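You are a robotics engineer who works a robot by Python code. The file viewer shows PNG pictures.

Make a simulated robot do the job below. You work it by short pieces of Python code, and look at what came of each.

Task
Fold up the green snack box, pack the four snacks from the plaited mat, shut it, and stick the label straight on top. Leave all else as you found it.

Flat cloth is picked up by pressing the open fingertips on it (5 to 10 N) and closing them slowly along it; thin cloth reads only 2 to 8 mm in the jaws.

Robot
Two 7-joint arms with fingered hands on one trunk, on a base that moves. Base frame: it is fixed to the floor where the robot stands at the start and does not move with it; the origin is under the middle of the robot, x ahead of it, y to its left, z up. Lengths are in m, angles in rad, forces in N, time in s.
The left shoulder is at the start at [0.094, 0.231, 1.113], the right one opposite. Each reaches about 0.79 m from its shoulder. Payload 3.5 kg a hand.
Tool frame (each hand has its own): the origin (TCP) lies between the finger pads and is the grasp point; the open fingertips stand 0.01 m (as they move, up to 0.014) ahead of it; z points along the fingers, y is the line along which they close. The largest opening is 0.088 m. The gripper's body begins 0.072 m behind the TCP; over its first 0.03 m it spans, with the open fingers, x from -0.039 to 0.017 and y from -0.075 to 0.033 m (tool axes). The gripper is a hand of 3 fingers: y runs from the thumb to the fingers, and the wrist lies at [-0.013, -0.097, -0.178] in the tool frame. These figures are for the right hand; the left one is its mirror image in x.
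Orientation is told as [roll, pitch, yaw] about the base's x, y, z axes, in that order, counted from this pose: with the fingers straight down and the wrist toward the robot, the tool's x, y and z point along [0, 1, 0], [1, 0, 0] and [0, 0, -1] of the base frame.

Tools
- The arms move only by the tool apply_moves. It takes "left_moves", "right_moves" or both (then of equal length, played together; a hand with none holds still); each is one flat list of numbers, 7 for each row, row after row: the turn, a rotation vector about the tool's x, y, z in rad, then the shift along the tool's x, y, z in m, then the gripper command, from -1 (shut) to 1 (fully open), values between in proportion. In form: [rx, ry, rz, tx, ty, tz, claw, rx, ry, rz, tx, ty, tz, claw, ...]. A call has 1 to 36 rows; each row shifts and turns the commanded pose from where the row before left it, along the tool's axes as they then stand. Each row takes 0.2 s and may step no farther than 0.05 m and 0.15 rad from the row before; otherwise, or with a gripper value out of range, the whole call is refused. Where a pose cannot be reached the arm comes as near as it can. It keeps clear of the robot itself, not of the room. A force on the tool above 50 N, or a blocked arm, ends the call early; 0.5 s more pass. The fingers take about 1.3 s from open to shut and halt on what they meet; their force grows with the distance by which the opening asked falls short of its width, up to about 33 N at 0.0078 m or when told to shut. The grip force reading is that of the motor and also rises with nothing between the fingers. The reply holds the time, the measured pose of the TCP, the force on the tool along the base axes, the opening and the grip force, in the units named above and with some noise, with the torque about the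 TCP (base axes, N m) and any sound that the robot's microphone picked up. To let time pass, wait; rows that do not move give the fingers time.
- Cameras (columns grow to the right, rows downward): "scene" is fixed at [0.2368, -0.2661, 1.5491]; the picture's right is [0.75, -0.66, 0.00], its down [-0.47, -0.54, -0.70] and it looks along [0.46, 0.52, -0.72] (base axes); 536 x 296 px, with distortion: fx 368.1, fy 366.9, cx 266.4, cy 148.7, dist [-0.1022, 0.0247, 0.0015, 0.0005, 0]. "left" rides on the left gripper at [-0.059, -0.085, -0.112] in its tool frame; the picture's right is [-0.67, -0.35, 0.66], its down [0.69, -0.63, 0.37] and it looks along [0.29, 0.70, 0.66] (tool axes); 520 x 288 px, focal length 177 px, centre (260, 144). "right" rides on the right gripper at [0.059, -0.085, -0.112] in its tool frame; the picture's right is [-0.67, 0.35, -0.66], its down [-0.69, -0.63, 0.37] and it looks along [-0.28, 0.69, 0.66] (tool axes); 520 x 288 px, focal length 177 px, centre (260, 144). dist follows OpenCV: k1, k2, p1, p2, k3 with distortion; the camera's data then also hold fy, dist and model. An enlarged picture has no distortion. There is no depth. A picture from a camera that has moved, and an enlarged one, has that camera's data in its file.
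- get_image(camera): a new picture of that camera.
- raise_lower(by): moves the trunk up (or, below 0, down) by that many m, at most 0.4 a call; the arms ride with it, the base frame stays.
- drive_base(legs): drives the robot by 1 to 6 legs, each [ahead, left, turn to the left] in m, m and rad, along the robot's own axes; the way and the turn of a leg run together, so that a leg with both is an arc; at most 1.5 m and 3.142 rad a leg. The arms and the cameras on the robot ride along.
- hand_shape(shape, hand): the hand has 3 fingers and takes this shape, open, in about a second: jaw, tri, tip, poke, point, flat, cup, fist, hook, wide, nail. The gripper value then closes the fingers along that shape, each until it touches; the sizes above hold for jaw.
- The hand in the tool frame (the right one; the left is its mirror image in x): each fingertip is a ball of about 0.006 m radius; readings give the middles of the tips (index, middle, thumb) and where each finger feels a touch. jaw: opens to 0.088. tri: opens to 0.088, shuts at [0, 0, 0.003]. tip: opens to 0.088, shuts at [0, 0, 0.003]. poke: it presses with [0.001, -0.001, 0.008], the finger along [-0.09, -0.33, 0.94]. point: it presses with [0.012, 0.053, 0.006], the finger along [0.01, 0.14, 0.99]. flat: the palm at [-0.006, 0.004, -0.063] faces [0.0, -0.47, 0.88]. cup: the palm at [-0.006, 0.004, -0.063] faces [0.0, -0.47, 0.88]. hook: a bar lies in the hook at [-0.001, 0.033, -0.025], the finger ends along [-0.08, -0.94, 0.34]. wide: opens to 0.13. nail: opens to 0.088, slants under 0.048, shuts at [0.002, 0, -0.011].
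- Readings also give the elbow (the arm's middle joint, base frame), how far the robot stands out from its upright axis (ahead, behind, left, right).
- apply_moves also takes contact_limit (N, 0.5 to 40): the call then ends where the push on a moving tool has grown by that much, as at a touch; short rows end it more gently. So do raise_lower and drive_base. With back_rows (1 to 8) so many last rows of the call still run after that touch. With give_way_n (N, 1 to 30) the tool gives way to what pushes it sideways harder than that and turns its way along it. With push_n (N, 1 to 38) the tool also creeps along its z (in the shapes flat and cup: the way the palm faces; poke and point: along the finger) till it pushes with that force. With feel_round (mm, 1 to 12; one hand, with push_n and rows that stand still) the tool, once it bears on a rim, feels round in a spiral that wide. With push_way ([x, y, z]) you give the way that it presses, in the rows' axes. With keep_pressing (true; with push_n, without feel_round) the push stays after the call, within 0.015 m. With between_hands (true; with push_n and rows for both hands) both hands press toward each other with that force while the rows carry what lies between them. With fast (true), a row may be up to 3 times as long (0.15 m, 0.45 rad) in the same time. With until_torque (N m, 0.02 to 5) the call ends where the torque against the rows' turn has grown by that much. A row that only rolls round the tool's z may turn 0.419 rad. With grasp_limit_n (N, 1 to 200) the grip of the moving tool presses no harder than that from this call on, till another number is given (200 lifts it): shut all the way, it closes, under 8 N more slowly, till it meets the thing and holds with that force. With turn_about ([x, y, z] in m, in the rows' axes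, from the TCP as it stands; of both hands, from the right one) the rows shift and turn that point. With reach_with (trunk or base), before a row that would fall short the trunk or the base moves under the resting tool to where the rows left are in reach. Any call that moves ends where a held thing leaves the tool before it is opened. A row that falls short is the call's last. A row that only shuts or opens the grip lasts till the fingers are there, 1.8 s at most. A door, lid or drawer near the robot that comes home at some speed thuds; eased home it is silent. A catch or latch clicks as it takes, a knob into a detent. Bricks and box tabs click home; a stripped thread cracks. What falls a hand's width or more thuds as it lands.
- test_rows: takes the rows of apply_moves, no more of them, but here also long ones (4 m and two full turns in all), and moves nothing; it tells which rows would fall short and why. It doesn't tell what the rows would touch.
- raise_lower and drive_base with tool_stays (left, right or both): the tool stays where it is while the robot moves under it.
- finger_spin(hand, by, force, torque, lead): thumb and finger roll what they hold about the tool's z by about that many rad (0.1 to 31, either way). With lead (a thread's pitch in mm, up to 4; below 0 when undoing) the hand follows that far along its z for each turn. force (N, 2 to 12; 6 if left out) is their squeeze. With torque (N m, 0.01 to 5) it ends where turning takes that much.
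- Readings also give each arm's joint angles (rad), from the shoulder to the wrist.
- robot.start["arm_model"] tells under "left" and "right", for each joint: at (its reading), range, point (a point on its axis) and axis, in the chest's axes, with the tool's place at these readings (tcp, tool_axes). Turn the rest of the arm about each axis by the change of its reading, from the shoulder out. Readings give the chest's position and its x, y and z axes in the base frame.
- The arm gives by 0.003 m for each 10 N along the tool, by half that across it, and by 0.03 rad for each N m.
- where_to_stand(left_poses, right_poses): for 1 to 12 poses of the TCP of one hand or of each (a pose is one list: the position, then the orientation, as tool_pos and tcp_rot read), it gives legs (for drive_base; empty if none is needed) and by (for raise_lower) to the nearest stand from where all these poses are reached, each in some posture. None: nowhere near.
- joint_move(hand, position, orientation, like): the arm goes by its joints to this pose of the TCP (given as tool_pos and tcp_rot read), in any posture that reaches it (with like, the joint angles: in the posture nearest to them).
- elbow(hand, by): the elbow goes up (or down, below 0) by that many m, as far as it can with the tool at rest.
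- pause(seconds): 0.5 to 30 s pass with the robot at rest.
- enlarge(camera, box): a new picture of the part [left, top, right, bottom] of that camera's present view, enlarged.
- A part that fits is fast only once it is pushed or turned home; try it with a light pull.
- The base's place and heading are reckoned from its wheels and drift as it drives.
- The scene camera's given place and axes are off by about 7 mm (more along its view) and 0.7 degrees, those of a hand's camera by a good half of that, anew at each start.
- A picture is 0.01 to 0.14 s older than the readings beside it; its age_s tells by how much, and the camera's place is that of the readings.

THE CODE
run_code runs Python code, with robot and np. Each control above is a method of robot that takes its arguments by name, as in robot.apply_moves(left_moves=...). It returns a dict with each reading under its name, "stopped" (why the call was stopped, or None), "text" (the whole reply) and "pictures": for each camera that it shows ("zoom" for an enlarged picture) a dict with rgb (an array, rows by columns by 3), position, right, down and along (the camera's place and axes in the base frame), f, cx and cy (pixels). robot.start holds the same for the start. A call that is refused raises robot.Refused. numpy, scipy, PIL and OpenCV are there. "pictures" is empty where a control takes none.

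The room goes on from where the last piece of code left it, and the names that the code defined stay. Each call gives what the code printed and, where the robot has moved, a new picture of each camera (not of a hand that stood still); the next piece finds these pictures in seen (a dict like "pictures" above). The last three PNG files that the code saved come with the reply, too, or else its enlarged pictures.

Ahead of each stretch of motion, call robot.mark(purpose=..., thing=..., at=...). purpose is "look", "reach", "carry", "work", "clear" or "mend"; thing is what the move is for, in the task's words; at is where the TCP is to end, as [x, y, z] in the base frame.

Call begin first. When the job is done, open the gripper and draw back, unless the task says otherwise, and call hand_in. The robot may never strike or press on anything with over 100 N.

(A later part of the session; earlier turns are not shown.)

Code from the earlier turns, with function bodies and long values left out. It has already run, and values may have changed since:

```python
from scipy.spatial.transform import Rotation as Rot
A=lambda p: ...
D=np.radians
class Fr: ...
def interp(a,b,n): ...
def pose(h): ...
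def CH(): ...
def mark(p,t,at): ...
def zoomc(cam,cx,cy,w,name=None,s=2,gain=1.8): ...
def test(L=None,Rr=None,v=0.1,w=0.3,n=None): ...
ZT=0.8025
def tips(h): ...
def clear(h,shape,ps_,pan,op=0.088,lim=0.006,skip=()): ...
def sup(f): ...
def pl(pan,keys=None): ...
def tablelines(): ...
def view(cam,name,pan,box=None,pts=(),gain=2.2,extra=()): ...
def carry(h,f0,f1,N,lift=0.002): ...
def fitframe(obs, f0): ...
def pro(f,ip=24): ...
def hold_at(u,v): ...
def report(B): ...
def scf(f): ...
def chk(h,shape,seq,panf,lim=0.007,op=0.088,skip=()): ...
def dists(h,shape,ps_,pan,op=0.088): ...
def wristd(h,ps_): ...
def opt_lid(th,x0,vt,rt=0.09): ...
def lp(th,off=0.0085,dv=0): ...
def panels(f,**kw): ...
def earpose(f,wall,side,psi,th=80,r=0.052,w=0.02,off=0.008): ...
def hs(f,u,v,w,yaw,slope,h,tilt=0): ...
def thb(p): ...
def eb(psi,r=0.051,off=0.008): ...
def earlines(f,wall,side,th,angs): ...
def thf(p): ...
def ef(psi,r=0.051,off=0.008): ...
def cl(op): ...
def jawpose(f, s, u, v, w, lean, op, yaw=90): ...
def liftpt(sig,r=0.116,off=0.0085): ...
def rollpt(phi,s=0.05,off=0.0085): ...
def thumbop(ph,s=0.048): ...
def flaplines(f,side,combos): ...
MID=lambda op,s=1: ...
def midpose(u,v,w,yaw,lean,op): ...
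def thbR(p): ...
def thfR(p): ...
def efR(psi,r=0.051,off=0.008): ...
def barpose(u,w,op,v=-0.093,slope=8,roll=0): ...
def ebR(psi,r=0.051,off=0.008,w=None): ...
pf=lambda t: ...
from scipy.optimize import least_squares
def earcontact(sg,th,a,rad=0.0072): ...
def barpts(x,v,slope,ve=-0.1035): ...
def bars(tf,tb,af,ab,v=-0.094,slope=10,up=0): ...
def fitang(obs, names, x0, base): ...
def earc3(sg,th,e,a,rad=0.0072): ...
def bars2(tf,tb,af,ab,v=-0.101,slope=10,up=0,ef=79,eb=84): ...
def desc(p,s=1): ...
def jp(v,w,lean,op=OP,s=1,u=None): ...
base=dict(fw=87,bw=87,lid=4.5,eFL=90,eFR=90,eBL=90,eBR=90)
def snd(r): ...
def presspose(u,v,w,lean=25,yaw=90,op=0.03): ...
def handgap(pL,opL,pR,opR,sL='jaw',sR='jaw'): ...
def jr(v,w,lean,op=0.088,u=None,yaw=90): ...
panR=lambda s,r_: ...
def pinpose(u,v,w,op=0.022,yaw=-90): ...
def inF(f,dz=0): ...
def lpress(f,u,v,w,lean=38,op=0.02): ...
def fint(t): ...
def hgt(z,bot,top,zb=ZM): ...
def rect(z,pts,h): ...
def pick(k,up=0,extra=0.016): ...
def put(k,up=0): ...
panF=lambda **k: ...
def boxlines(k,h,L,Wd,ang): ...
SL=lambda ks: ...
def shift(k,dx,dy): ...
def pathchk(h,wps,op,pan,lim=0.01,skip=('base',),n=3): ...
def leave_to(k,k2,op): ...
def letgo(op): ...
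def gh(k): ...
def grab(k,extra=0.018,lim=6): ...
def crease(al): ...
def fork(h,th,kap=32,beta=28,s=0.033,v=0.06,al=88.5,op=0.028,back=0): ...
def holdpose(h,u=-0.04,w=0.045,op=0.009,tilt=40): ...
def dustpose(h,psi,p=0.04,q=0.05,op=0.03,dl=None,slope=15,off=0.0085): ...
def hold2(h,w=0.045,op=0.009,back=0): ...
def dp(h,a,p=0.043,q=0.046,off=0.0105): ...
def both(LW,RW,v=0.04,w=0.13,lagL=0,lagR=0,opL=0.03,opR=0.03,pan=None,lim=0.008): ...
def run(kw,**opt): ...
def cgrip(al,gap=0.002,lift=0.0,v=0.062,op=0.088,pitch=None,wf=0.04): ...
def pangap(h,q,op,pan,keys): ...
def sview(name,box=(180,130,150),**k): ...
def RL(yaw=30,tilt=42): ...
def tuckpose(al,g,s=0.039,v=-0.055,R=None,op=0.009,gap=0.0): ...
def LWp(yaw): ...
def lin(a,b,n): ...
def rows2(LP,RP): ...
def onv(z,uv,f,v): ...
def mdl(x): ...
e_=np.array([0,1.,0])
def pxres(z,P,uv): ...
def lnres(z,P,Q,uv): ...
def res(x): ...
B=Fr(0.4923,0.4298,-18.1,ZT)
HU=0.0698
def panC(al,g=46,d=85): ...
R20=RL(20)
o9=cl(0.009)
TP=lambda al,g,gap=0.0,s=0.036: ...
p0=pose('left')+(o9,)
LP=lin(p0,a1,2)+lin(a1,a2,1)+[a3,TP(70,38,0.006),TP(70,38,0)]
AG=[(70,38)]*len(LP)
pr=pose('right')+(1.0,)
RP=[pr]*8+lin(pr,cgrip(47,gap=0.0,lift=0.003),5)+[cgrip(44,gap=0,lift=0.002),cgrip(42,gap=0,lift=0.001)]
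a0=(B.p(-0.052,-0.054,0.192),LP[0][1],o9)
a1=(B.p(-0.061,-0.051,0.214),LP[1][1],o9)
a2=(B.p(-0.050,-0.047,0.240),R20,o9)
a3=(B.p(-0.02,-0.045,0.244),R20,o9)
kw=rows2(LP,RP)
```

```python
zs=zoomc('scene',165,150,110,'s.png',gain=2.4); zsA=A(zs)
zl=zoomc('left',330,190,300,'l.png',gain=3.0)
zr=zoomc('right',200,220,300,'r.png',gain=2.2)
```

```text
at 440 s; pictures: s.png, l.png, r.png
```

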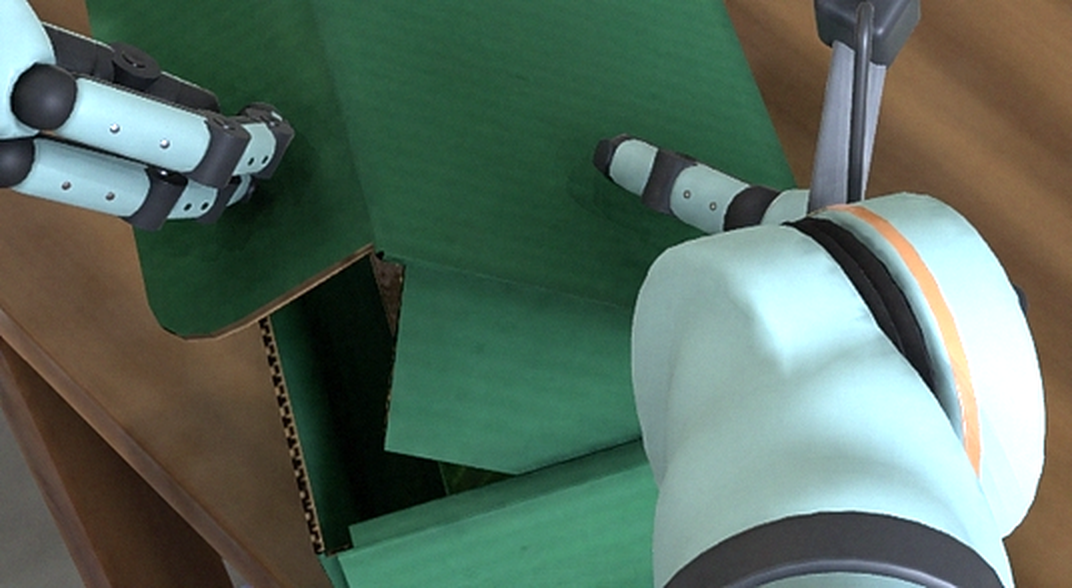

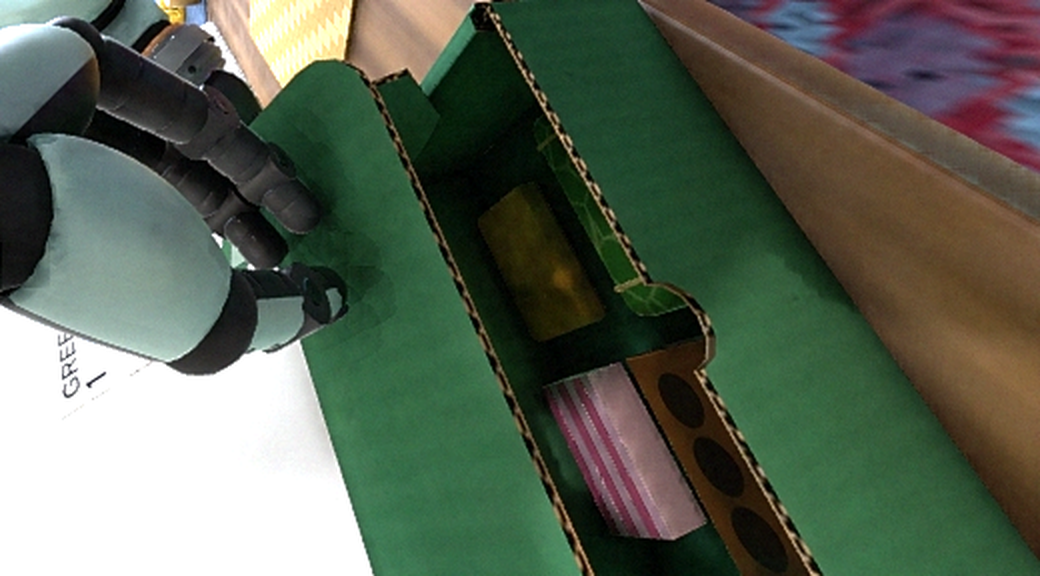

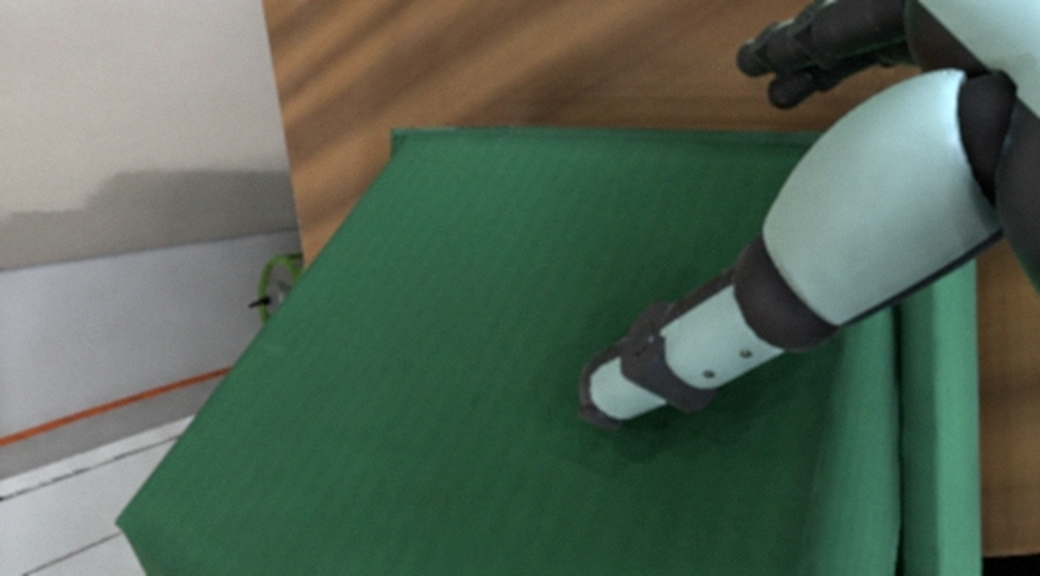

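```python
def res(x):
    xx=np.r_[x[:9],0.136]
    f,H,Fw,c,t=mdl(xx); so=np.array([x[7],x[8],-0.004]); R=[]
    S=lambda p:f.p(np.array(p))+so
    R+=[pxres(zl,f.p(Fw-0.1054*e_),(480,5)),pxres(zl,f.p(Fw),(675,326))]
    for P,uvs in ((Fw,[(815,570),(560,140)]),(c,[(303,348),(370,570)]),(t,[(400,150),(585,570)]),(np.array([-0.0725,0,0]),[(645,10),(1035,550)])):
        for uv in uvs: R.append(lnres(zl,f.p(P-0.1*e_),f.p(P+0.1*e_),uv))
    R+=[pxres(zr,f.p(H+0.1054*e_),(392,130)),pxres(zr,f.p(c+0.0975*e_),(118,522)),lnres(zr,f.p(H-0.1*e_),f.p(H+0.1*e_),(800,142))]
    R+=[pxres(zsA,S(Fw-0.1054*e_),(322,552)),pxres(zsA,S(c-0.0975*e_),(378,252))]
    for P,uvs in ((t,[(92,40),(145,290)]),(c,[(315,20)]),(H,[(727,5),(790,180)])):
        for uv in uvs: R.append(lnres(zsA,S(P-0.1*e_),S(P+0.1*e_),uv))
    th=D(90-x[5]+x[6]); T=f.inv(tips('left')[0]); R.append(np.array([(T-c)@[np.cos(th),0,np.sin(th)]-0.0078]))
    R.append(np.array([x[7]-0.005,x[8]-0.002])*0.3); R.append(np.array([x[4]-88.5])*0.001)
    return np.concatenate(R)
s=least_squares(res,[0.492,0.43,-18.1,91,88,38,62,0,0],x_scale=[.01,.01,2,3,3,3,3,.01,.01])
print(np.round(s.x,4)); print(np.round(s.fun*1000,1)); f,H,Fw,c,t=mdl(np.r_[s.x,0.136]); print(H,Fw,c,t)
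print('in B',[np.round(B.inv(f.p(p)),4) for p in (H,Fw,c,t)])
th=D(90-s.x[5]+s.x[6]); print('s',(f.inv(tips('left'))-c)@[-np.sin(th),0,np.cos(th)],(f.inv(tips('left'))-c)@[np.cos(th),0,np.sin(th)])
```

```text
[  0.4933   0.4281 -18.6901  94.0183  87.9232  37.6908  56.0407   0.0038
   0.0027]
[ 3.4  0.4 -0.5 -2.1  1.   1.9  2.3  3.3 -0.4  0.1  0.2  0.5  2.2 -1.5
 -2.9 -1.5 -1.3  3.2 -2.   0.5  1.2 -0.3 -0.3  0.3  3.3  1.3 -0.2 -0.4
  0.2 -0.6]
[0.0668 0.     0.0635] [-0.0737  0.      0.0615] [-0.0408  0.      0.1467] [-0.0968  0.      0.1281]
in B [array([ 0.0684, -0.002 ,  0.0635]), array([-0.0721, -0.0006,  0.0615]), array([-0.0392, -0.0009,  0.1467]), array([-0.0952, -0.0003,  0.1281])]
s [0.029  0.0172 0.0322] [0.0076 0.0142 0.0133]
at 440 s; pictures: none, as the robot has not moved
```

```python
def TQ(al,g,tilt,hu,s=0.029,gap=0.0,yaw=20):
    global HU
    h0=HU; HU=hu; q=tuckpose(al,g,s=s,R=RL(yaw,tilt),gap=gap); HU=h0; return q
def panH(al,g,hu):
    bw=np.degrees(np.arccos((hu-0.0714)/0.065)); return panF(bw=bw,lid=180-bw-al,tuck=g,dL=88,dR=88,fw=88)
print(np.round(B.inv(TQ(37.7,56,42,0.0684)[0]),4),np.round(B.inv(pose('left')[0]),4))
HU=0.0735
K=np.array([(37.7,56,42,0.0684,0.029),(37,70,53,0.070,0.0288),(36,85,65,0.072,0.0285),(34.5,101,78,0.0735,0.028)])
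def Kat(t,K): return [np.interp(t,np.arange(len(K)),K[:,j]) for j in range(K.shape[1])]
ks=[Kat(t,K) for t in np.linspace(0,3,11)[1:]]
LP=[TQ(*k) for k in ks]; pr=pose('right')+(1.0,); RP=lin(pr,cgrip(34.5,gap=0.0,lift=0.001),10)
for q,qr,k in zip(LP,RP,ks):
    pan=panH(k[0],k[1],k[3]); print(np.round(k,3),np.round(B.inv(q[0]),4),clear('left','jaw',q,pan,0.009,lim=0.008),'|',clear('right','jaw',qr,pan,0.088,lim=0.008))
test(LP+[TQ(26,101,82,0.0735),TQ(18,99,84,0.0735)])
for al,g,tl in((26,101,82),(18,99,84)):
    q=TQ(al,g,tl,0.0735,0.028); print(np.round(B.inv(q[0]),4),clear('left','jaw',q,panH(al,g,0.0735),0.009,lim=0.03))
```

```text
[-0.0712 -0.0445  0.1507] [-0.0721 -0.0442  0.1503]
[37.49  60.2   45.3    0.069  0.029] [-0.0711 -0.0447  0.1481] idxtip-tuck:-0 thumbtip-tuck:5 midtip-tuck:5 | midtip-back:4
[37.28  64.4   48.6    0.069  0.029] [-0.0708 -0.0448  0.1456] idxtip-tuck:-0 midtip-tuck:5 thumbtip-tuck:5 | midtip-back:4 thumbtip-lid:8
[37.07  68.6   51.9    0.07   0.029] [-0.0703 -0.0449  0.143 ] idxtip-tuck:-0 midtip-tuck:5 thumbtip-tuck:5 | midtip-back:4 thumbtip-lid:7
[36.8   73.    55.4    0.07   0.029] [-0.0697 -0.045   0.1403] idxtip-tuck:-1 midtip-tuck:4 thumbtip-tuck:6 | midtip-back:3 thumbtip-lid:6
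[36.5   77.5   59.     0.071  0.029] [-0.0688 -0.0451  0.1375] idxtip-tuck:-1 midtip-tuck:4 thumbtip-tuck:6 | midtip-back:3 thumbtip-lid:5
[36.2   82.    62.6    0.072  0.029] [-0.0677 -0.0453  0.1347] idxtip-tuck:-1 midtip-tuck:4 thumbtip-tuck:6 | midtip-back:3 thumbtip-lid:4
[35.85  86.6   66.3    0.072  0.028] [-0.0666 -0.0454  0.132 ] idxtip-tuck:-1 midtip-tuck:3 thumbtip-tuck:7 | midtip-back:2 thumbtip-lid:4
[35.4   91.4   70.2    0.073  0.028] [-0.0654 -0.0455  0.129 ] idxtip-tuck:-1 midtip-tuck:3 thumbtip-tuck:7 | midtip-back:2 thumbtip-lid:3
[34.95  96.2   74.1    0.073  0.028] [-0.064  -0.0457  0.1262] idxtip-tuck:-1 midtip-tuck:3 thumbtip-tuck:7 | midtip-back:2 thumbtip-lid:3
[ 34.5   101.     78.      0.074   0.028] [-0.0625 -0.0458  0.1236] idxtip-tuck:-1 midtip-tuck:2 thumbtip-tuck:7 idx-tuck:8 | midtip-back:1 thumbtip-lid:2 thumb-lid:8
every row is in reach
left fingertips at the last pose, as now bent (base frame): [[0.411, 0.397, 0.881], [0.412, 0.398, 0.895], [0.41, 0.419, 0.886]]
[-0.0694 -0.0459  0.1035] idxtip-tuck:-1 midtip-tuck:1 thumbtip-tuck:7 idx-tuck:8 midtip-lid:9 mid-tuck:10 mid-lid:15 idxtip-lid:21 thumbtip-lid:21 idx-lid:24 thumb-tuck:27 idxtip-front:30 idx-front:30
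[-0.074  -0.046   0.0844] idxtip-tuck:-1 midtip-tuck:-0 thumbtip-tuck:7 idx-tuck:8 midtip-lid:8 mid-tuck:9 idxtip-front:10 idx-front:11 mid-lid:14 thumbtip-front:15 thumbtip-lid:20 idxtip-lid:21 idx-earFR:24 idx-lid:24 midtip-front:24 idx-innerR:24 mid-front:25 idx-outerR:25 thumb-front:25 thumb-tuck:27 mid-dustR:30
at 440 s; pictures: scene
```

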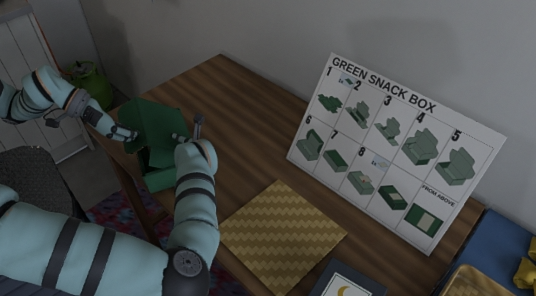

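```python
kw=rows2(LP,RP)
mark('work','lid tuck of the snack box: fold it down',LP[-1][0])
r=run(kw)
for h in ('left','right'): print(h,np.round(B.inv(pose(h)[0]),4),np.round(B.inv(tips(h)),4))
z=view('scene','s.png',panH(34.5,101,0.0735),box=(185,150,150),gain=2)
z=view('left','l.png',panH(34.5,101,0.0735),box=(330,170,380),gain=2.2)
z=view('right','r.png',panH(34.5,101,0.0735),box=(230,200,380),gain=1.8)
```

```text
every row is in reach
t=442.2 stopped=None
 left p=[0.4163 0.4055 0.9261] rpy=[ 78.2   0.1 -88.2] F=[-4.2, 2.6, 3.4] M=[-0.01, 0.01, -0.05] op=0.0099 g=0.0 q=[ 0.16  0.51 -1.08  2.25 -0.51 -0.91 -0.17]
 right p=[0.5225 0.3545 0.8822] rpy=[ 65.9  42.9 -16.8] F=[2.3, -1.3, 1.2] M=[-0.06, -0.15, 0.02] op=0.0824 g=0.0 q=[ 0.76  0.83 -1.09  1.8   1.11 -0.64  2.28]
  left_touch: [[-0.0083, 0.0087, 0.008], None, None]
  right_touch: [None, [-0.0111, 0.0483, 0.0046], None]
  left joints allow a turn about the tool's z of: [2.094, -0.524]
  right joints allow a turn about the tool's z of: [1.745, -2.618]
left [-0.0647 -0.0467  0.1236] [[-0.0603 -0.0549  0.1176]
 [-0.0571 -0.0549  0.1322]
 [-0.0665 -0.0357  0.1237]]
right [ 0.0521 -0.0622  0.0797] [[ 0.0904 -0.0562  0.0495]
 [ 0.0829 -0.0614  0.0382]
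 [ 0.0149 -0.0626  0.1128]]
at 442 s; pictures: scene, right, left, s.png, l.png, r.png
```

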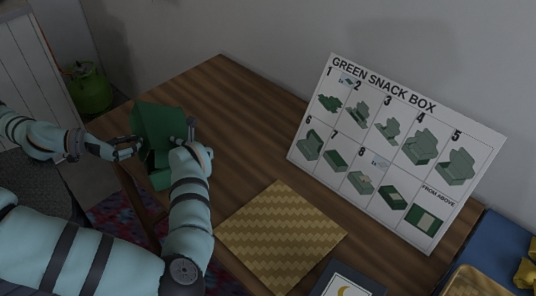

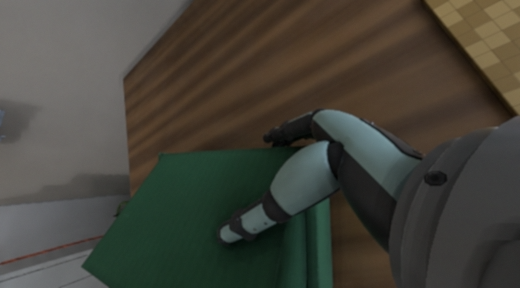

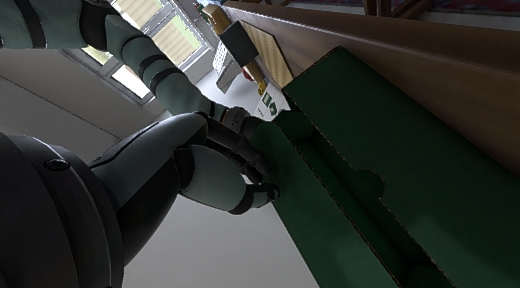

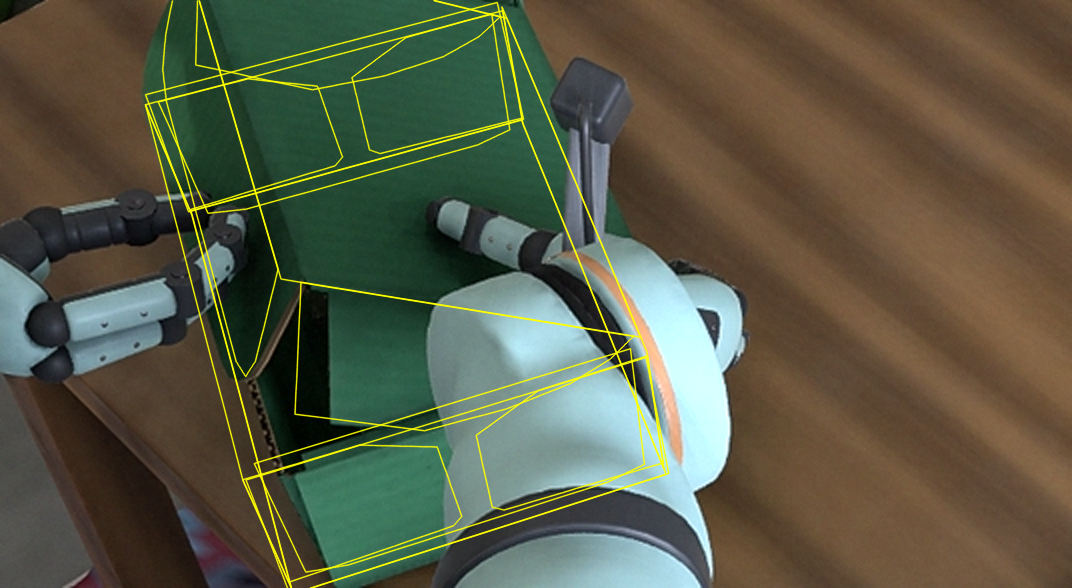

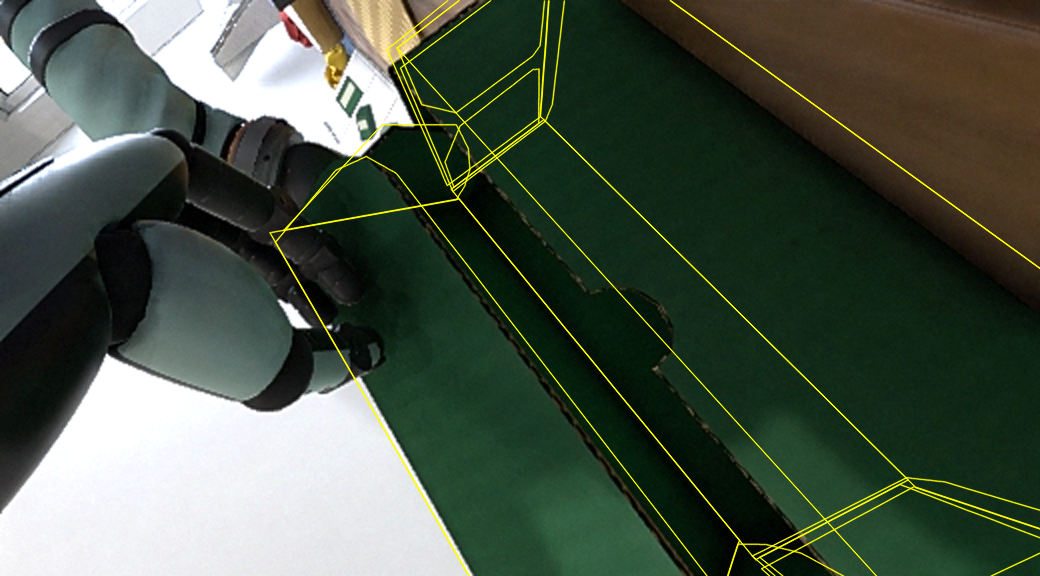

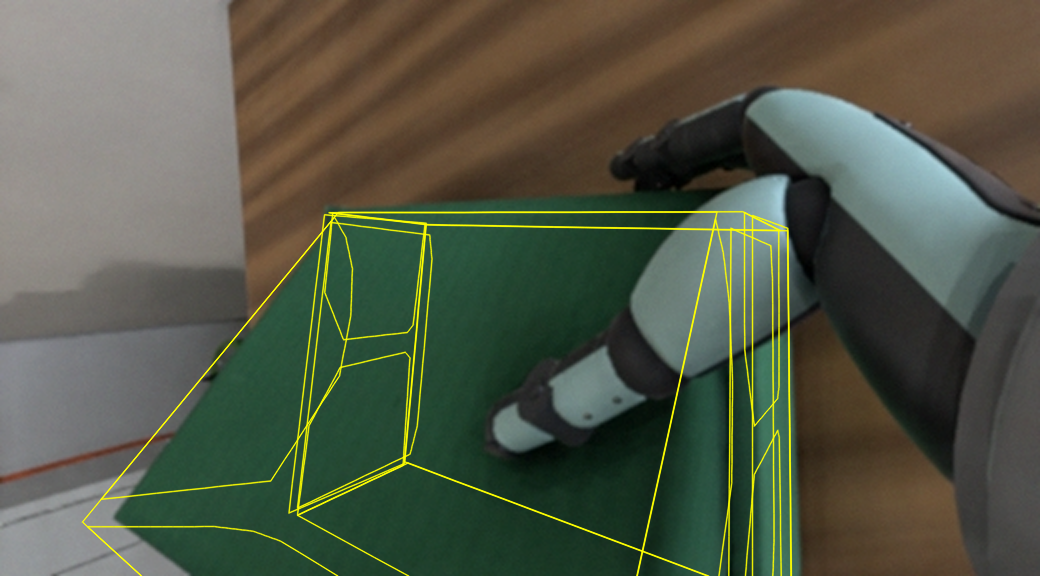

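```python
zs=zoomc('scene',170,148,175,'s.png',gain=2.6); zsA=A(zs)
zl=zoomc('left',340,150,440,'l.png',gain=3.5)
zr=zoomc('right',215,210,320,'r.png',gain=2.2)
```

```text
at 442 s; pictures: s.png, l.png, r.png
```

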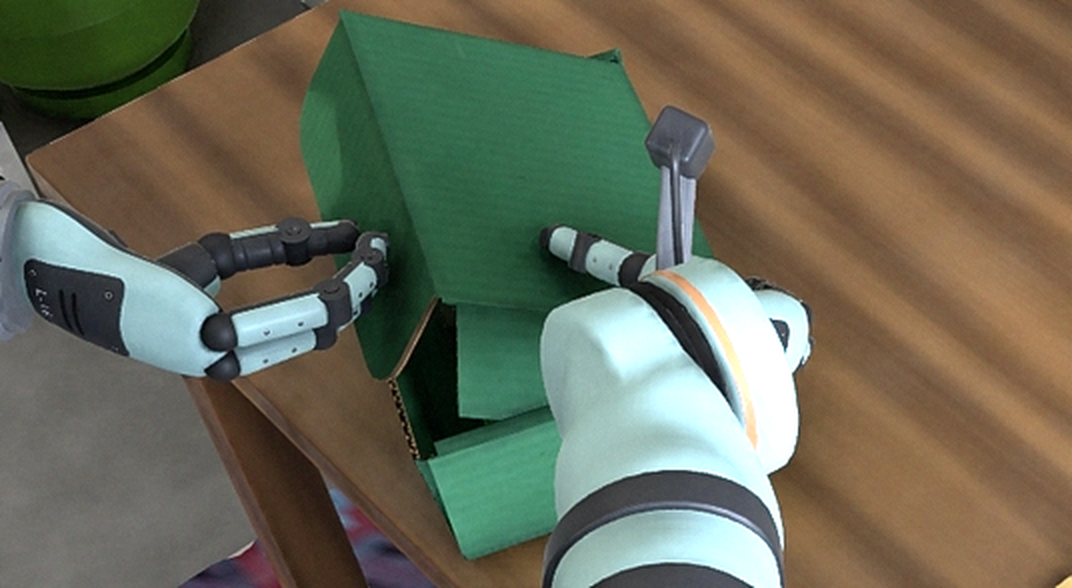

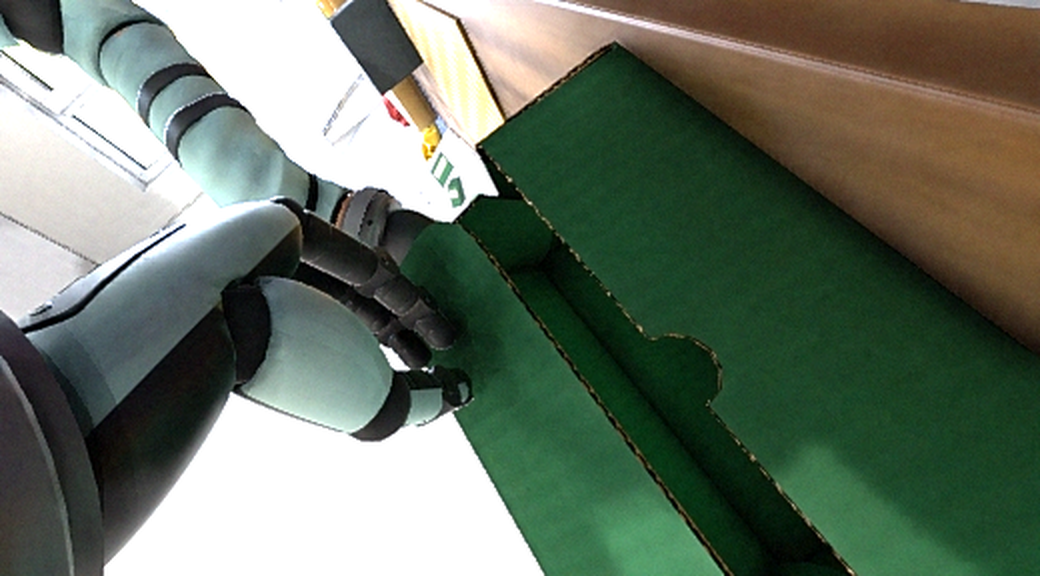

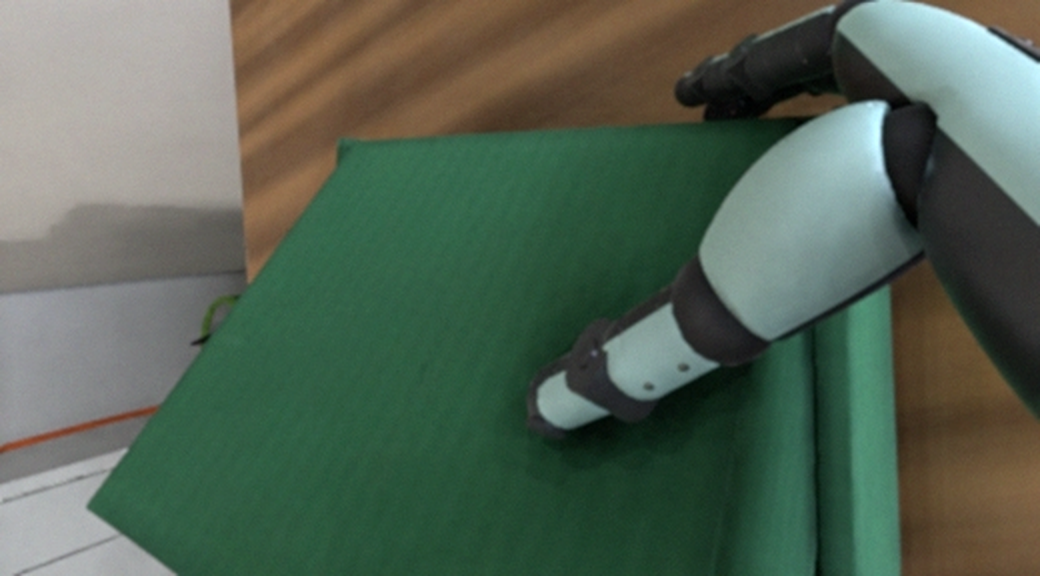

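```python
def res(x):
    xx=np.r_[x[:9],0.136]
    f,H,Fw,c,t=mdl(xx); so=np.array([x[7],x[8],-0.004]); R=[]
    S=lambda p:f.p(np.array(p))+so
    R+=[pxres(zl,f.p(Fw-0.1054*e_),(480,146)),pxres(zl,f.p(-0.0725,-0.1054,0),(616,43)),pxres(zl,f.p(Fw),(678,371))]
    for P,uvs in ((Fw,[(853,574)]),(c,[(458,422),(545,574)]),(t,[(500,268),(730,574)]),(np.array([-0.0725,0,0]),[(1038,352)])):
        for uv in uvs: R.append(lnres(zl,f.p(P-0.1*e_),f.p(P+0.1*e_),uv))
    R+=[pxres(zr,f.p(H+0.1054*e_),(341,141)),pxres(zr,f.p(c+0.0975*e_),(88,507)),lnres(zr,f.p(H-0.1*e_),f.p(H+0.1*e_),(800,117))]
    R+=[pxres(zsA,S(Fw-0.1054*e_),(416,458)),pxres(zsA,S((-0.0725,-0.1083,0)),(466,558)),pxres(zsA,S(c-0.0975*e_),(441,301)),pxres(zsA,S(c+0.0975*e_),(342,11)),pxres(zsA,S(H+0.1054*e_),(618,50))]
    for P,uvs in ((t,[(303,150),(366,358)]),(H,[(713,255)])):
        for uv in uvs: R.append(lnres(zsA,S(P-0.1*e_),S(P+0.1*e_),uv))
    th=D(90-x[5]+x[6]); T=f.inv(tips('left')[0]); R.append(np.array([(T-c)@[np.cos(th),0,np.sin(th)]-0.0078]))
    R.append(np.array([x[7]-0.004,x[8]-0.0025])*0.4); R.append(np.array([x[4]-88.5])*0.001)
    return np.concatenate(R)
s=least_squares(res,[0.50,0.43,-17,91,88,34,92,0,0],x_scale=[.01,.01,2,3,3,3,3,.01,.01])
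print(np.round(s.x,4)); print(np.round(s.fun*1000,1)); f,H,Fw,c,t=mdl(np.r_[s.x,0.136]); print(H,Fw,c,t)
print('in B',[np.round(B.inv(f.p(p)),4) for p in (H,Fw,c,t)])
th=D(90-s.x[5]+s.x[6]); print('s',(f.inv(tips('left'))-c)@[-np.sin(th),0,np.cos(th)],(f.inv(tips('left'))-c)@[np.cos(th),0,np.sin(th)])
print('right',f.inv(tips('right')),(f.inv(tips('right')[2])-H)@[np.sin(D(s.x[5])),0,np.cos(D(s.x[5]))])
```

```text
[  0.5023   0.4261 -16.7608  93.661   87.0925  31.6555  84.136    0.0054
   0.0026]
[ 2.8 -2.7  0.1 -1.1  2.4 -4.4  4.5  3.7  4.   0.4  1.  -0.1 -0.1 -1.5
 -4.8 -0.2 -0.6  3.  -1.4 -1.6 -4.1  0.2 -0.5  1.1  2.5 -0.6  4.3  0.6
  0.7  1.5  0.4  0.6  0.  -1.4]
[0.0672 0.     0.0635] [-0.0746  0.      0.0615] [-0.0485  0.      0.1349] [-0.0844  0.      0.0881]
in B [array([0.0778, 0.0012, 0.0635]), array([-0.064 , -0.0021,  0.0615]), array([-0.0379, -0.0015,  0.1349]), array([-0.0738, -0.0024,  0.0881])]
s [0.0281 0.0146 0.0268] [0.0082 0.0146 0.0165]
right [[ 0.0785 -0.0577  0.0495]
 [ 0.0708 -0.0627  0.0382]
 [ 0.0029 -0.0623  0.1128]] 0.00819920163039956
at 442 s; pictures: none, as the robot has not moved
```

```python
B=f; HU=0.0675; GAP=-0.0104
q0=TQ(31.66,84.1,78,0.0672,0.0281,yaw=18.7); print(np.round(B.inv(q0[0]),4),np.round(B.inv(pose('left')[0]),4))
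qr0=cgrip(31.6,gap=GAP,wf=0.0385); print(np.round(B.inv(qr0[0]),4),np.round(B.inv(pose('right')[0]),4),np.degrees(Rot.from_matrix(qr0[1].T@pose('right')[1]).as_rotvec()))
K=np.array([(31.66,84.1,78,0.0672,0.0281),(31,96,83,0.0685,0.0275),(29.5,107,88,0.0695,0.027)])
ks=[Kat(t,K) for t in np.linspace(0,2,7)[1:]]
LP=[TQ(*k,yaw=18.7) for k in ks]; pr=pose('right')+(1.0,); RP=lin(pr,cgrip(29.5,gap=GAP,wf=0.0385),6)
for q,qr,k in zip(LP,RP,ks):
    pan=panH(k[0],k[1],k[3]); print(np.round(k,3),np.round(B.inv(q[0]),4),clear('left','jaw',q,pan,0.009,lim=0.008),'|',clear('right','jaw',qr,pan,0.088,lim=0.008))
kw=rows2(LP,RP)
```

```text
[-0.0772 -0.0457  0.123 ] [-0.0764 -0.0445  0.1236]
[ 0.0404 -0.0619  0.0793] [ 0.04   -0.0628  0.0797] [-0.9952  1.3298  0.7026]
[31.44  88.067 79.667  0.068  0.028] [-0.0757 -0.0457  0.121 ] idxtip-tuck:-1 midtip-tuck:5 thumbtip-tuck:7 idx-tuck:8 | midtip-back:-6 mid-outerR:-1 mid-back:1 thumbtip-lid:1 idxtip-back:3 mid-earBR:4 mid-innerR:6 thumb-lid:6
[31.22  92.033 81.333  0.068  0.028] [-0.0742 -0.0458  0.1191] idxtip-tuck:-1 midtip-tuck:4 thumbtip-tuck:7 idx-tuck:8 | midtip-back:-6 mid-outerR:-0 thumbtip-lid:1 mid-back:1 idxtip-back:3 mid-earBR:4 thumb-lid:6 mid-innerR:6
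[31.    96.    83.     0.068  0.028] [-0.0726 -0.0458  0.1173] idxtip-tuck:-1 midtip-tuck:4 thumbtip-tuck:7 idx-tuck:8 | midtip-back:-6 mid-outerR:-0 thumbtip-lid:0 mid-back:1 idxtip-back:3 mid-earBR:4 thumb-lid:5 mid-innerR:6
[30.5   99.667 84.667  0.069  0.027] [-0.0713 -0.0459  0.1151] idxtip-tuck:-1 midtip-tuck:3 thumbtip-tuck:7 idx-tuck:8 | midtip-back:-6 mid-outerR:-0 thumbtip-lid:0 mid-back:1 idxtip-back:2 mid-earBR:4 thumb-lid:5 mid-innerR:6
[ 30.    103.333  86.333   0.069   0.027] [-0.07   -0.0459  0.113 ] idxtip-tuck:-1 midtip-tuck:2 thumbtip-tuck:7 idx-tuck:8 | midtip-back:-6 thumbtip-lid:-0 mid-outerR:0 mid-back:1 idxtip-back:2 mid-earBR:3 thumb-lid:5 mid-innerR:6
[ 29.5   107.     88.      0.07    0.027] [-0.0686 -0.046   0.1109] idxtip-tuck:-1 midtip-tuck:2 thumbtip-tuck:7 idx-tuck:8 | midtip-back:-6 thumbtip-lid:-0 mid-outerR:1 mid-back:1 idxtip-back:2 mid-earBR:3 thumb-lid:5 mid-innerR:6
every row is in reach
at 442 s; pictures: scene
```

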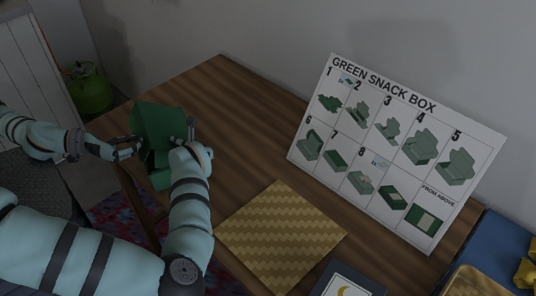

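```python
mark('work','lid tuck of the snack box: fold it in behind the front wall',LP[-1][0])
r=run(kw)
for h in ('left','right'): print(h,np.round(B.inv(pose(h)[0]),4),np.round(B.inv(tips(h)),4))
zs=zoomc('scene',170,148,175,'s.png',gain=2.6); zsA=A(zs)
zl=zoomc('left',340,150,440,'l.png',gain=3.5)
z=view('left','l2.png',panH(29.5,107,0.0695),box=(340,150,440),gain=3)
```

```text
t=443.9 stopped=None
 left p=[0.4255 0.4012 0.9138] rpy=[ 87.7   0.  -88.2] F=[-3.5, 2.2, 1.9] M=[-0.02, 0.04, -0.04] op=0.0093 g=0.1 q=[ 0.12  0.49 -1.08  2.11 -0.92 -0.74 -0.01]
 right p=[0.5211 0.3552 0.8814] rpy=[ 65.5  41.1 -15.4] F=[5.5, -1.8, 1.3] M=[-0.06, -0.18, -0.04] op=0.0824 g=0.1 q=[ 0.77  0.83 -1.09  1.8   1.11 -0.62  2.24]
  left_touch: [[-0.0088, 0.013, 0.0102], None, None]
  right_touch: [None, [-0.0115, 0.0481, 0.0039], [-0.0051, -0.0491, 0.0031]]
  left joints allow a turn about the tool's z of: [2.618, -0.175]
  right joints allow a turn about the tool's z of: [1.745, -2.618]
left [-0.0663 -0.046   0.1113] [[-0.0588 -0.0557  0.1058]
 [-0.0603 -0.0549  0.1205]
 [-0.0679 -0.0349  0.1117]]
right [ 0.0385 -0.0625  0.0789] [[ 0.0777 -0.0564  0.0499]
 [ 0.0706 -0.0618  0.0384]
 [ 0.0014 -0.0619  0.1124]]
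at 444 s; pictures: scene, left, s.png, l.png, l2.png
```

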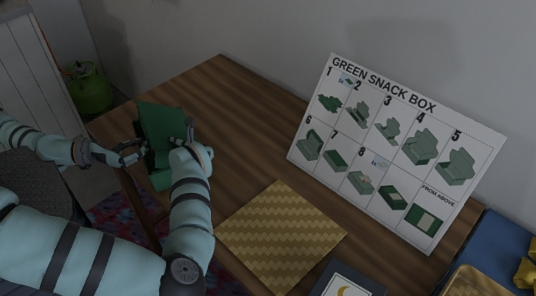

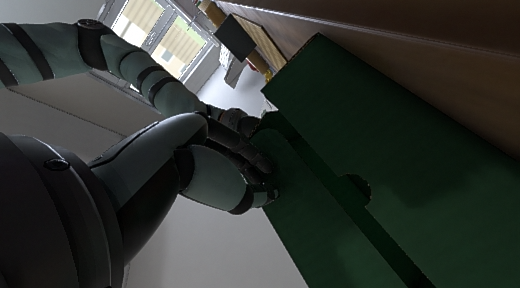

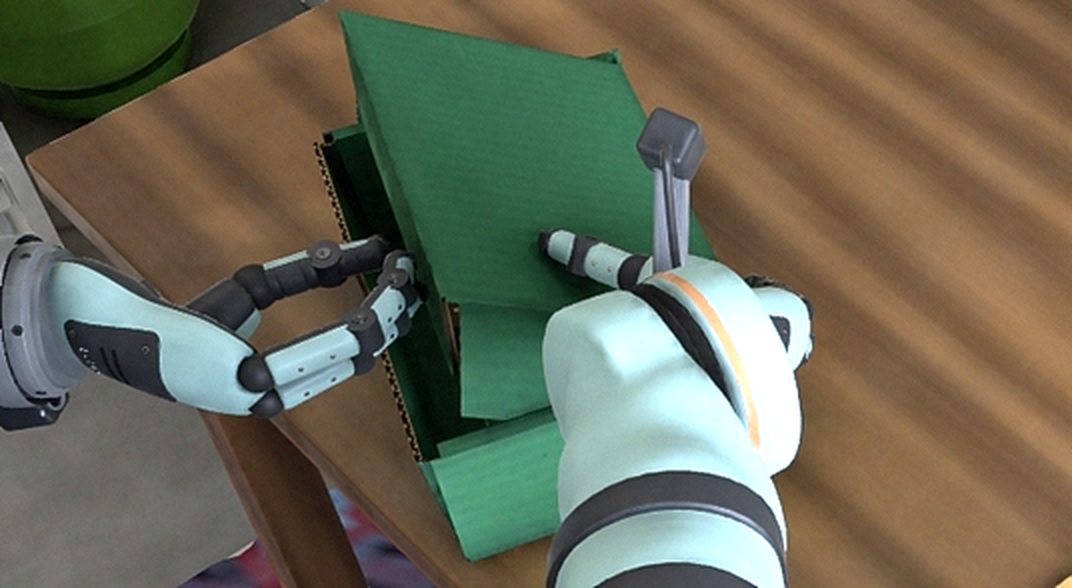

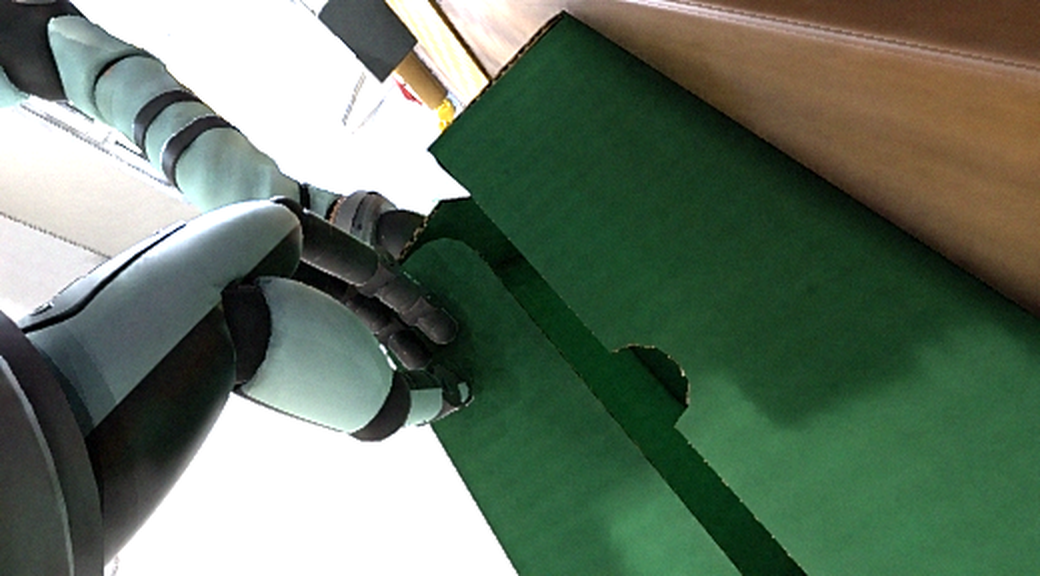

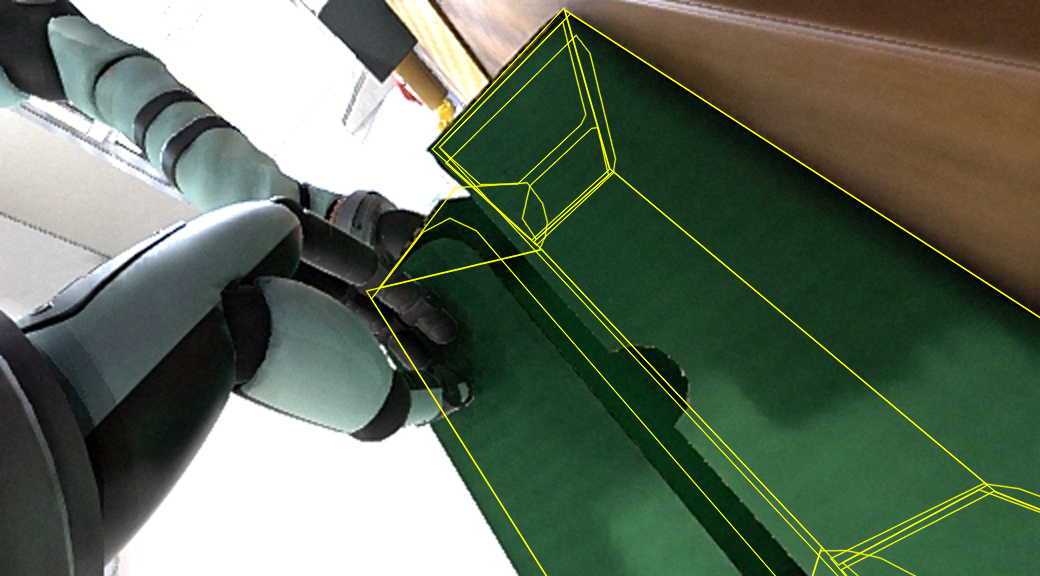

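```python
HU=0.068
pL=pose('left'); c0=crease(31.5)
LP=[];RP=[]
pr=pose('right'); qr0=cgrip(30.3,gap=GAP,wf=0.0385); dpr=pr[0]-qr0[0]; print(np.round(B.R.T@dpr,4))
for i,al in enumerate(np.linspace(31.5,19,7)[1:]):
    t=(i+1)/6
    LP.append((pL[0]+B.R@(crease(al)-c0+np.array([0.0005,0,-0.0005])*t),pL[1],o9))
    RP.append(cgrip(al-1.0,gap=GAP,wf=0.0385))
    print(al,np.round(B.inv(LP[-1][0]),4),clear('left','jaw',LP[-1],panH(al,84+al,0.068),0.009,lim=0.012),'|',clear('right','jaw',RP[-1],panH(al,84+al,0.068),0.088,lim=0.006))
kw=rows2(LP,RP)
mark('work','lid of the snack box: lower it with the tuck inside the front wall',RP[-1][0])
r=run(kw)
for h in ('left','right'): print(h,np.round(B.inv(pose(h)[0]),4),np.round(B.inv(tips(h)),4))
zs=zoomc('scene',170,148,175,'s.png',gain=2.6); zsA=A(zs)
zl=zoomc('left',340,150,440,'l.png',gain=3.5)
zr=zoomc('right',235,200,380,'r.png',gain=2.2)
```

```text
[-0.0013 -0.0006  0.0001]
29.416666666666668 [-0.0687 -0.046   0.107 ] idxtip-tuck:0 midtip-tuck:1 thumbtip-tuck:8 idx-tuck:9 midtip-lid:10 mid-tuck:10 | midtip-back:-6 thumbtip-lid:-0 mid-outerR:0 mid-back:2 idxtip-back:3 mid-earBR:4 thumb-lid:5 mid-innerR:6
27.333333333333332 [-0.071  -0.046   0.1025] idxtip-tuck:0 midtip-tuck:1 thumbtip-tuck:8 idx-tuck:9 midtip-lid:10 mid-tuck:10 | midtip-back:-6 thumbtip-lid:-0 mid-outerR:-0 mid-back:2 idxtip-back:3 mid-earBR:4 thumb-lid:5 mid-innerR:5
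25.25 [-0.0731 -0.046   0.098 ] idxtip-tuck:0 midtip-tuck:1 thumbtip-tuck:8 idx-tuck:9 midtip-lid:10 mid-tuck:10 | midtip-back:-6 mid-outerR:-1 thumbtip-lid:-0 mid-back:1 idxtip-back:2 mid-earBR:4 mid-innerR:5 thumb-lid:5
23.166666666666664 [-0.075  -0.046   0.0934] idxtip-tuck:0 midtip-tuck:1 thumbtip-tuck:8 idx-tuck:9 mid-tuck:10 midtip-lid:10 | midtip-back:-6 mid-outerR:-1 thumbtip-lid:-1 mid-back:1 idxtip-back:2 mid-earBR:3 mid-innerR:4 thumb-lid:5
21.083333333333332 [-0.0768 -0.046   0.0887] idxtip-tuck:-0 midtip-tuck:1 thumbtip-tuck:7 idx-tuck:9 mid-tuck:10 midtip-lid:10 | midtip-back:-6 mid-outerR:-2 thumbtip-lid:-1 mid-back:1 idxtip-back:2 mid-earBR:3 mid-innerR:4 thumb-lid:5
19.0 [-0.0784 -0.046   0.084 ] idxtip-tuck:-0 midtip-tuck:1 thumbtip-tuck:7 idx-tuck:9 idxtip-front:9 mid-tuck:10 midtip-lid:10 idx-front:12 | midtip-back:-6 mid-outerR:-2 thumbtip-lid:-1 mid-back:1 idxtip-back:1 mid-earBR:2 mid-innerR:3 thumb-lid:5
every row is in reach
t=445.6 stopped=None
 left p=[0.4137 0.4038 0.8841] rpy=[ 87.7   0.  -88.2] F=[-3.7, 0.3, 0.5] M=[-0.02, 0.0, 0.0] op=0.0089 g=0.1 q=[ 0.07  0.48 -1.09  2.03 -1.11 -0.7   0.13]
 right p=[0.5161 0.3571 0.8769] rpy=[ 64.2  31.6 -15.2] F=[4.6, -1.8, 1.5] M=[-0.03, 0.04, -0.02] op=0.0807 g=0.0 q=[ 0.67  0.8  -1.03  1.84  0.85 -0.65  2.26]
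  left_touch: [[-0.0075, 0.0112, 0.01], None, None]
  right_touch: [None, [-0.0123, 0.046, 0.0049], [-0.0055, -0.0513, 0.0053]]
  left joints allow a turn about the tool's z of: [2.793, -1.047]
  right joints allow a turn about the tool's z of: [1.92, -6.283]
left [-0.0783 -0.0469  0.0816] [[-0.0705 -0.0558  0.0774]
 [-0.0724 -0.0558  0.0908]
 [-0.0799 -0.0359  0.082 ]]
right [ 0.0332 -0.0621  0.0744] [[ 0.0766 -0.0557  0.0522]
 [ 0.0685 -0.0622  0.0394]
 [-0.0088 -0.0635  0.0987]]
at 447 s; pictures: scene, right, left, s.png, l.png, r.png
```

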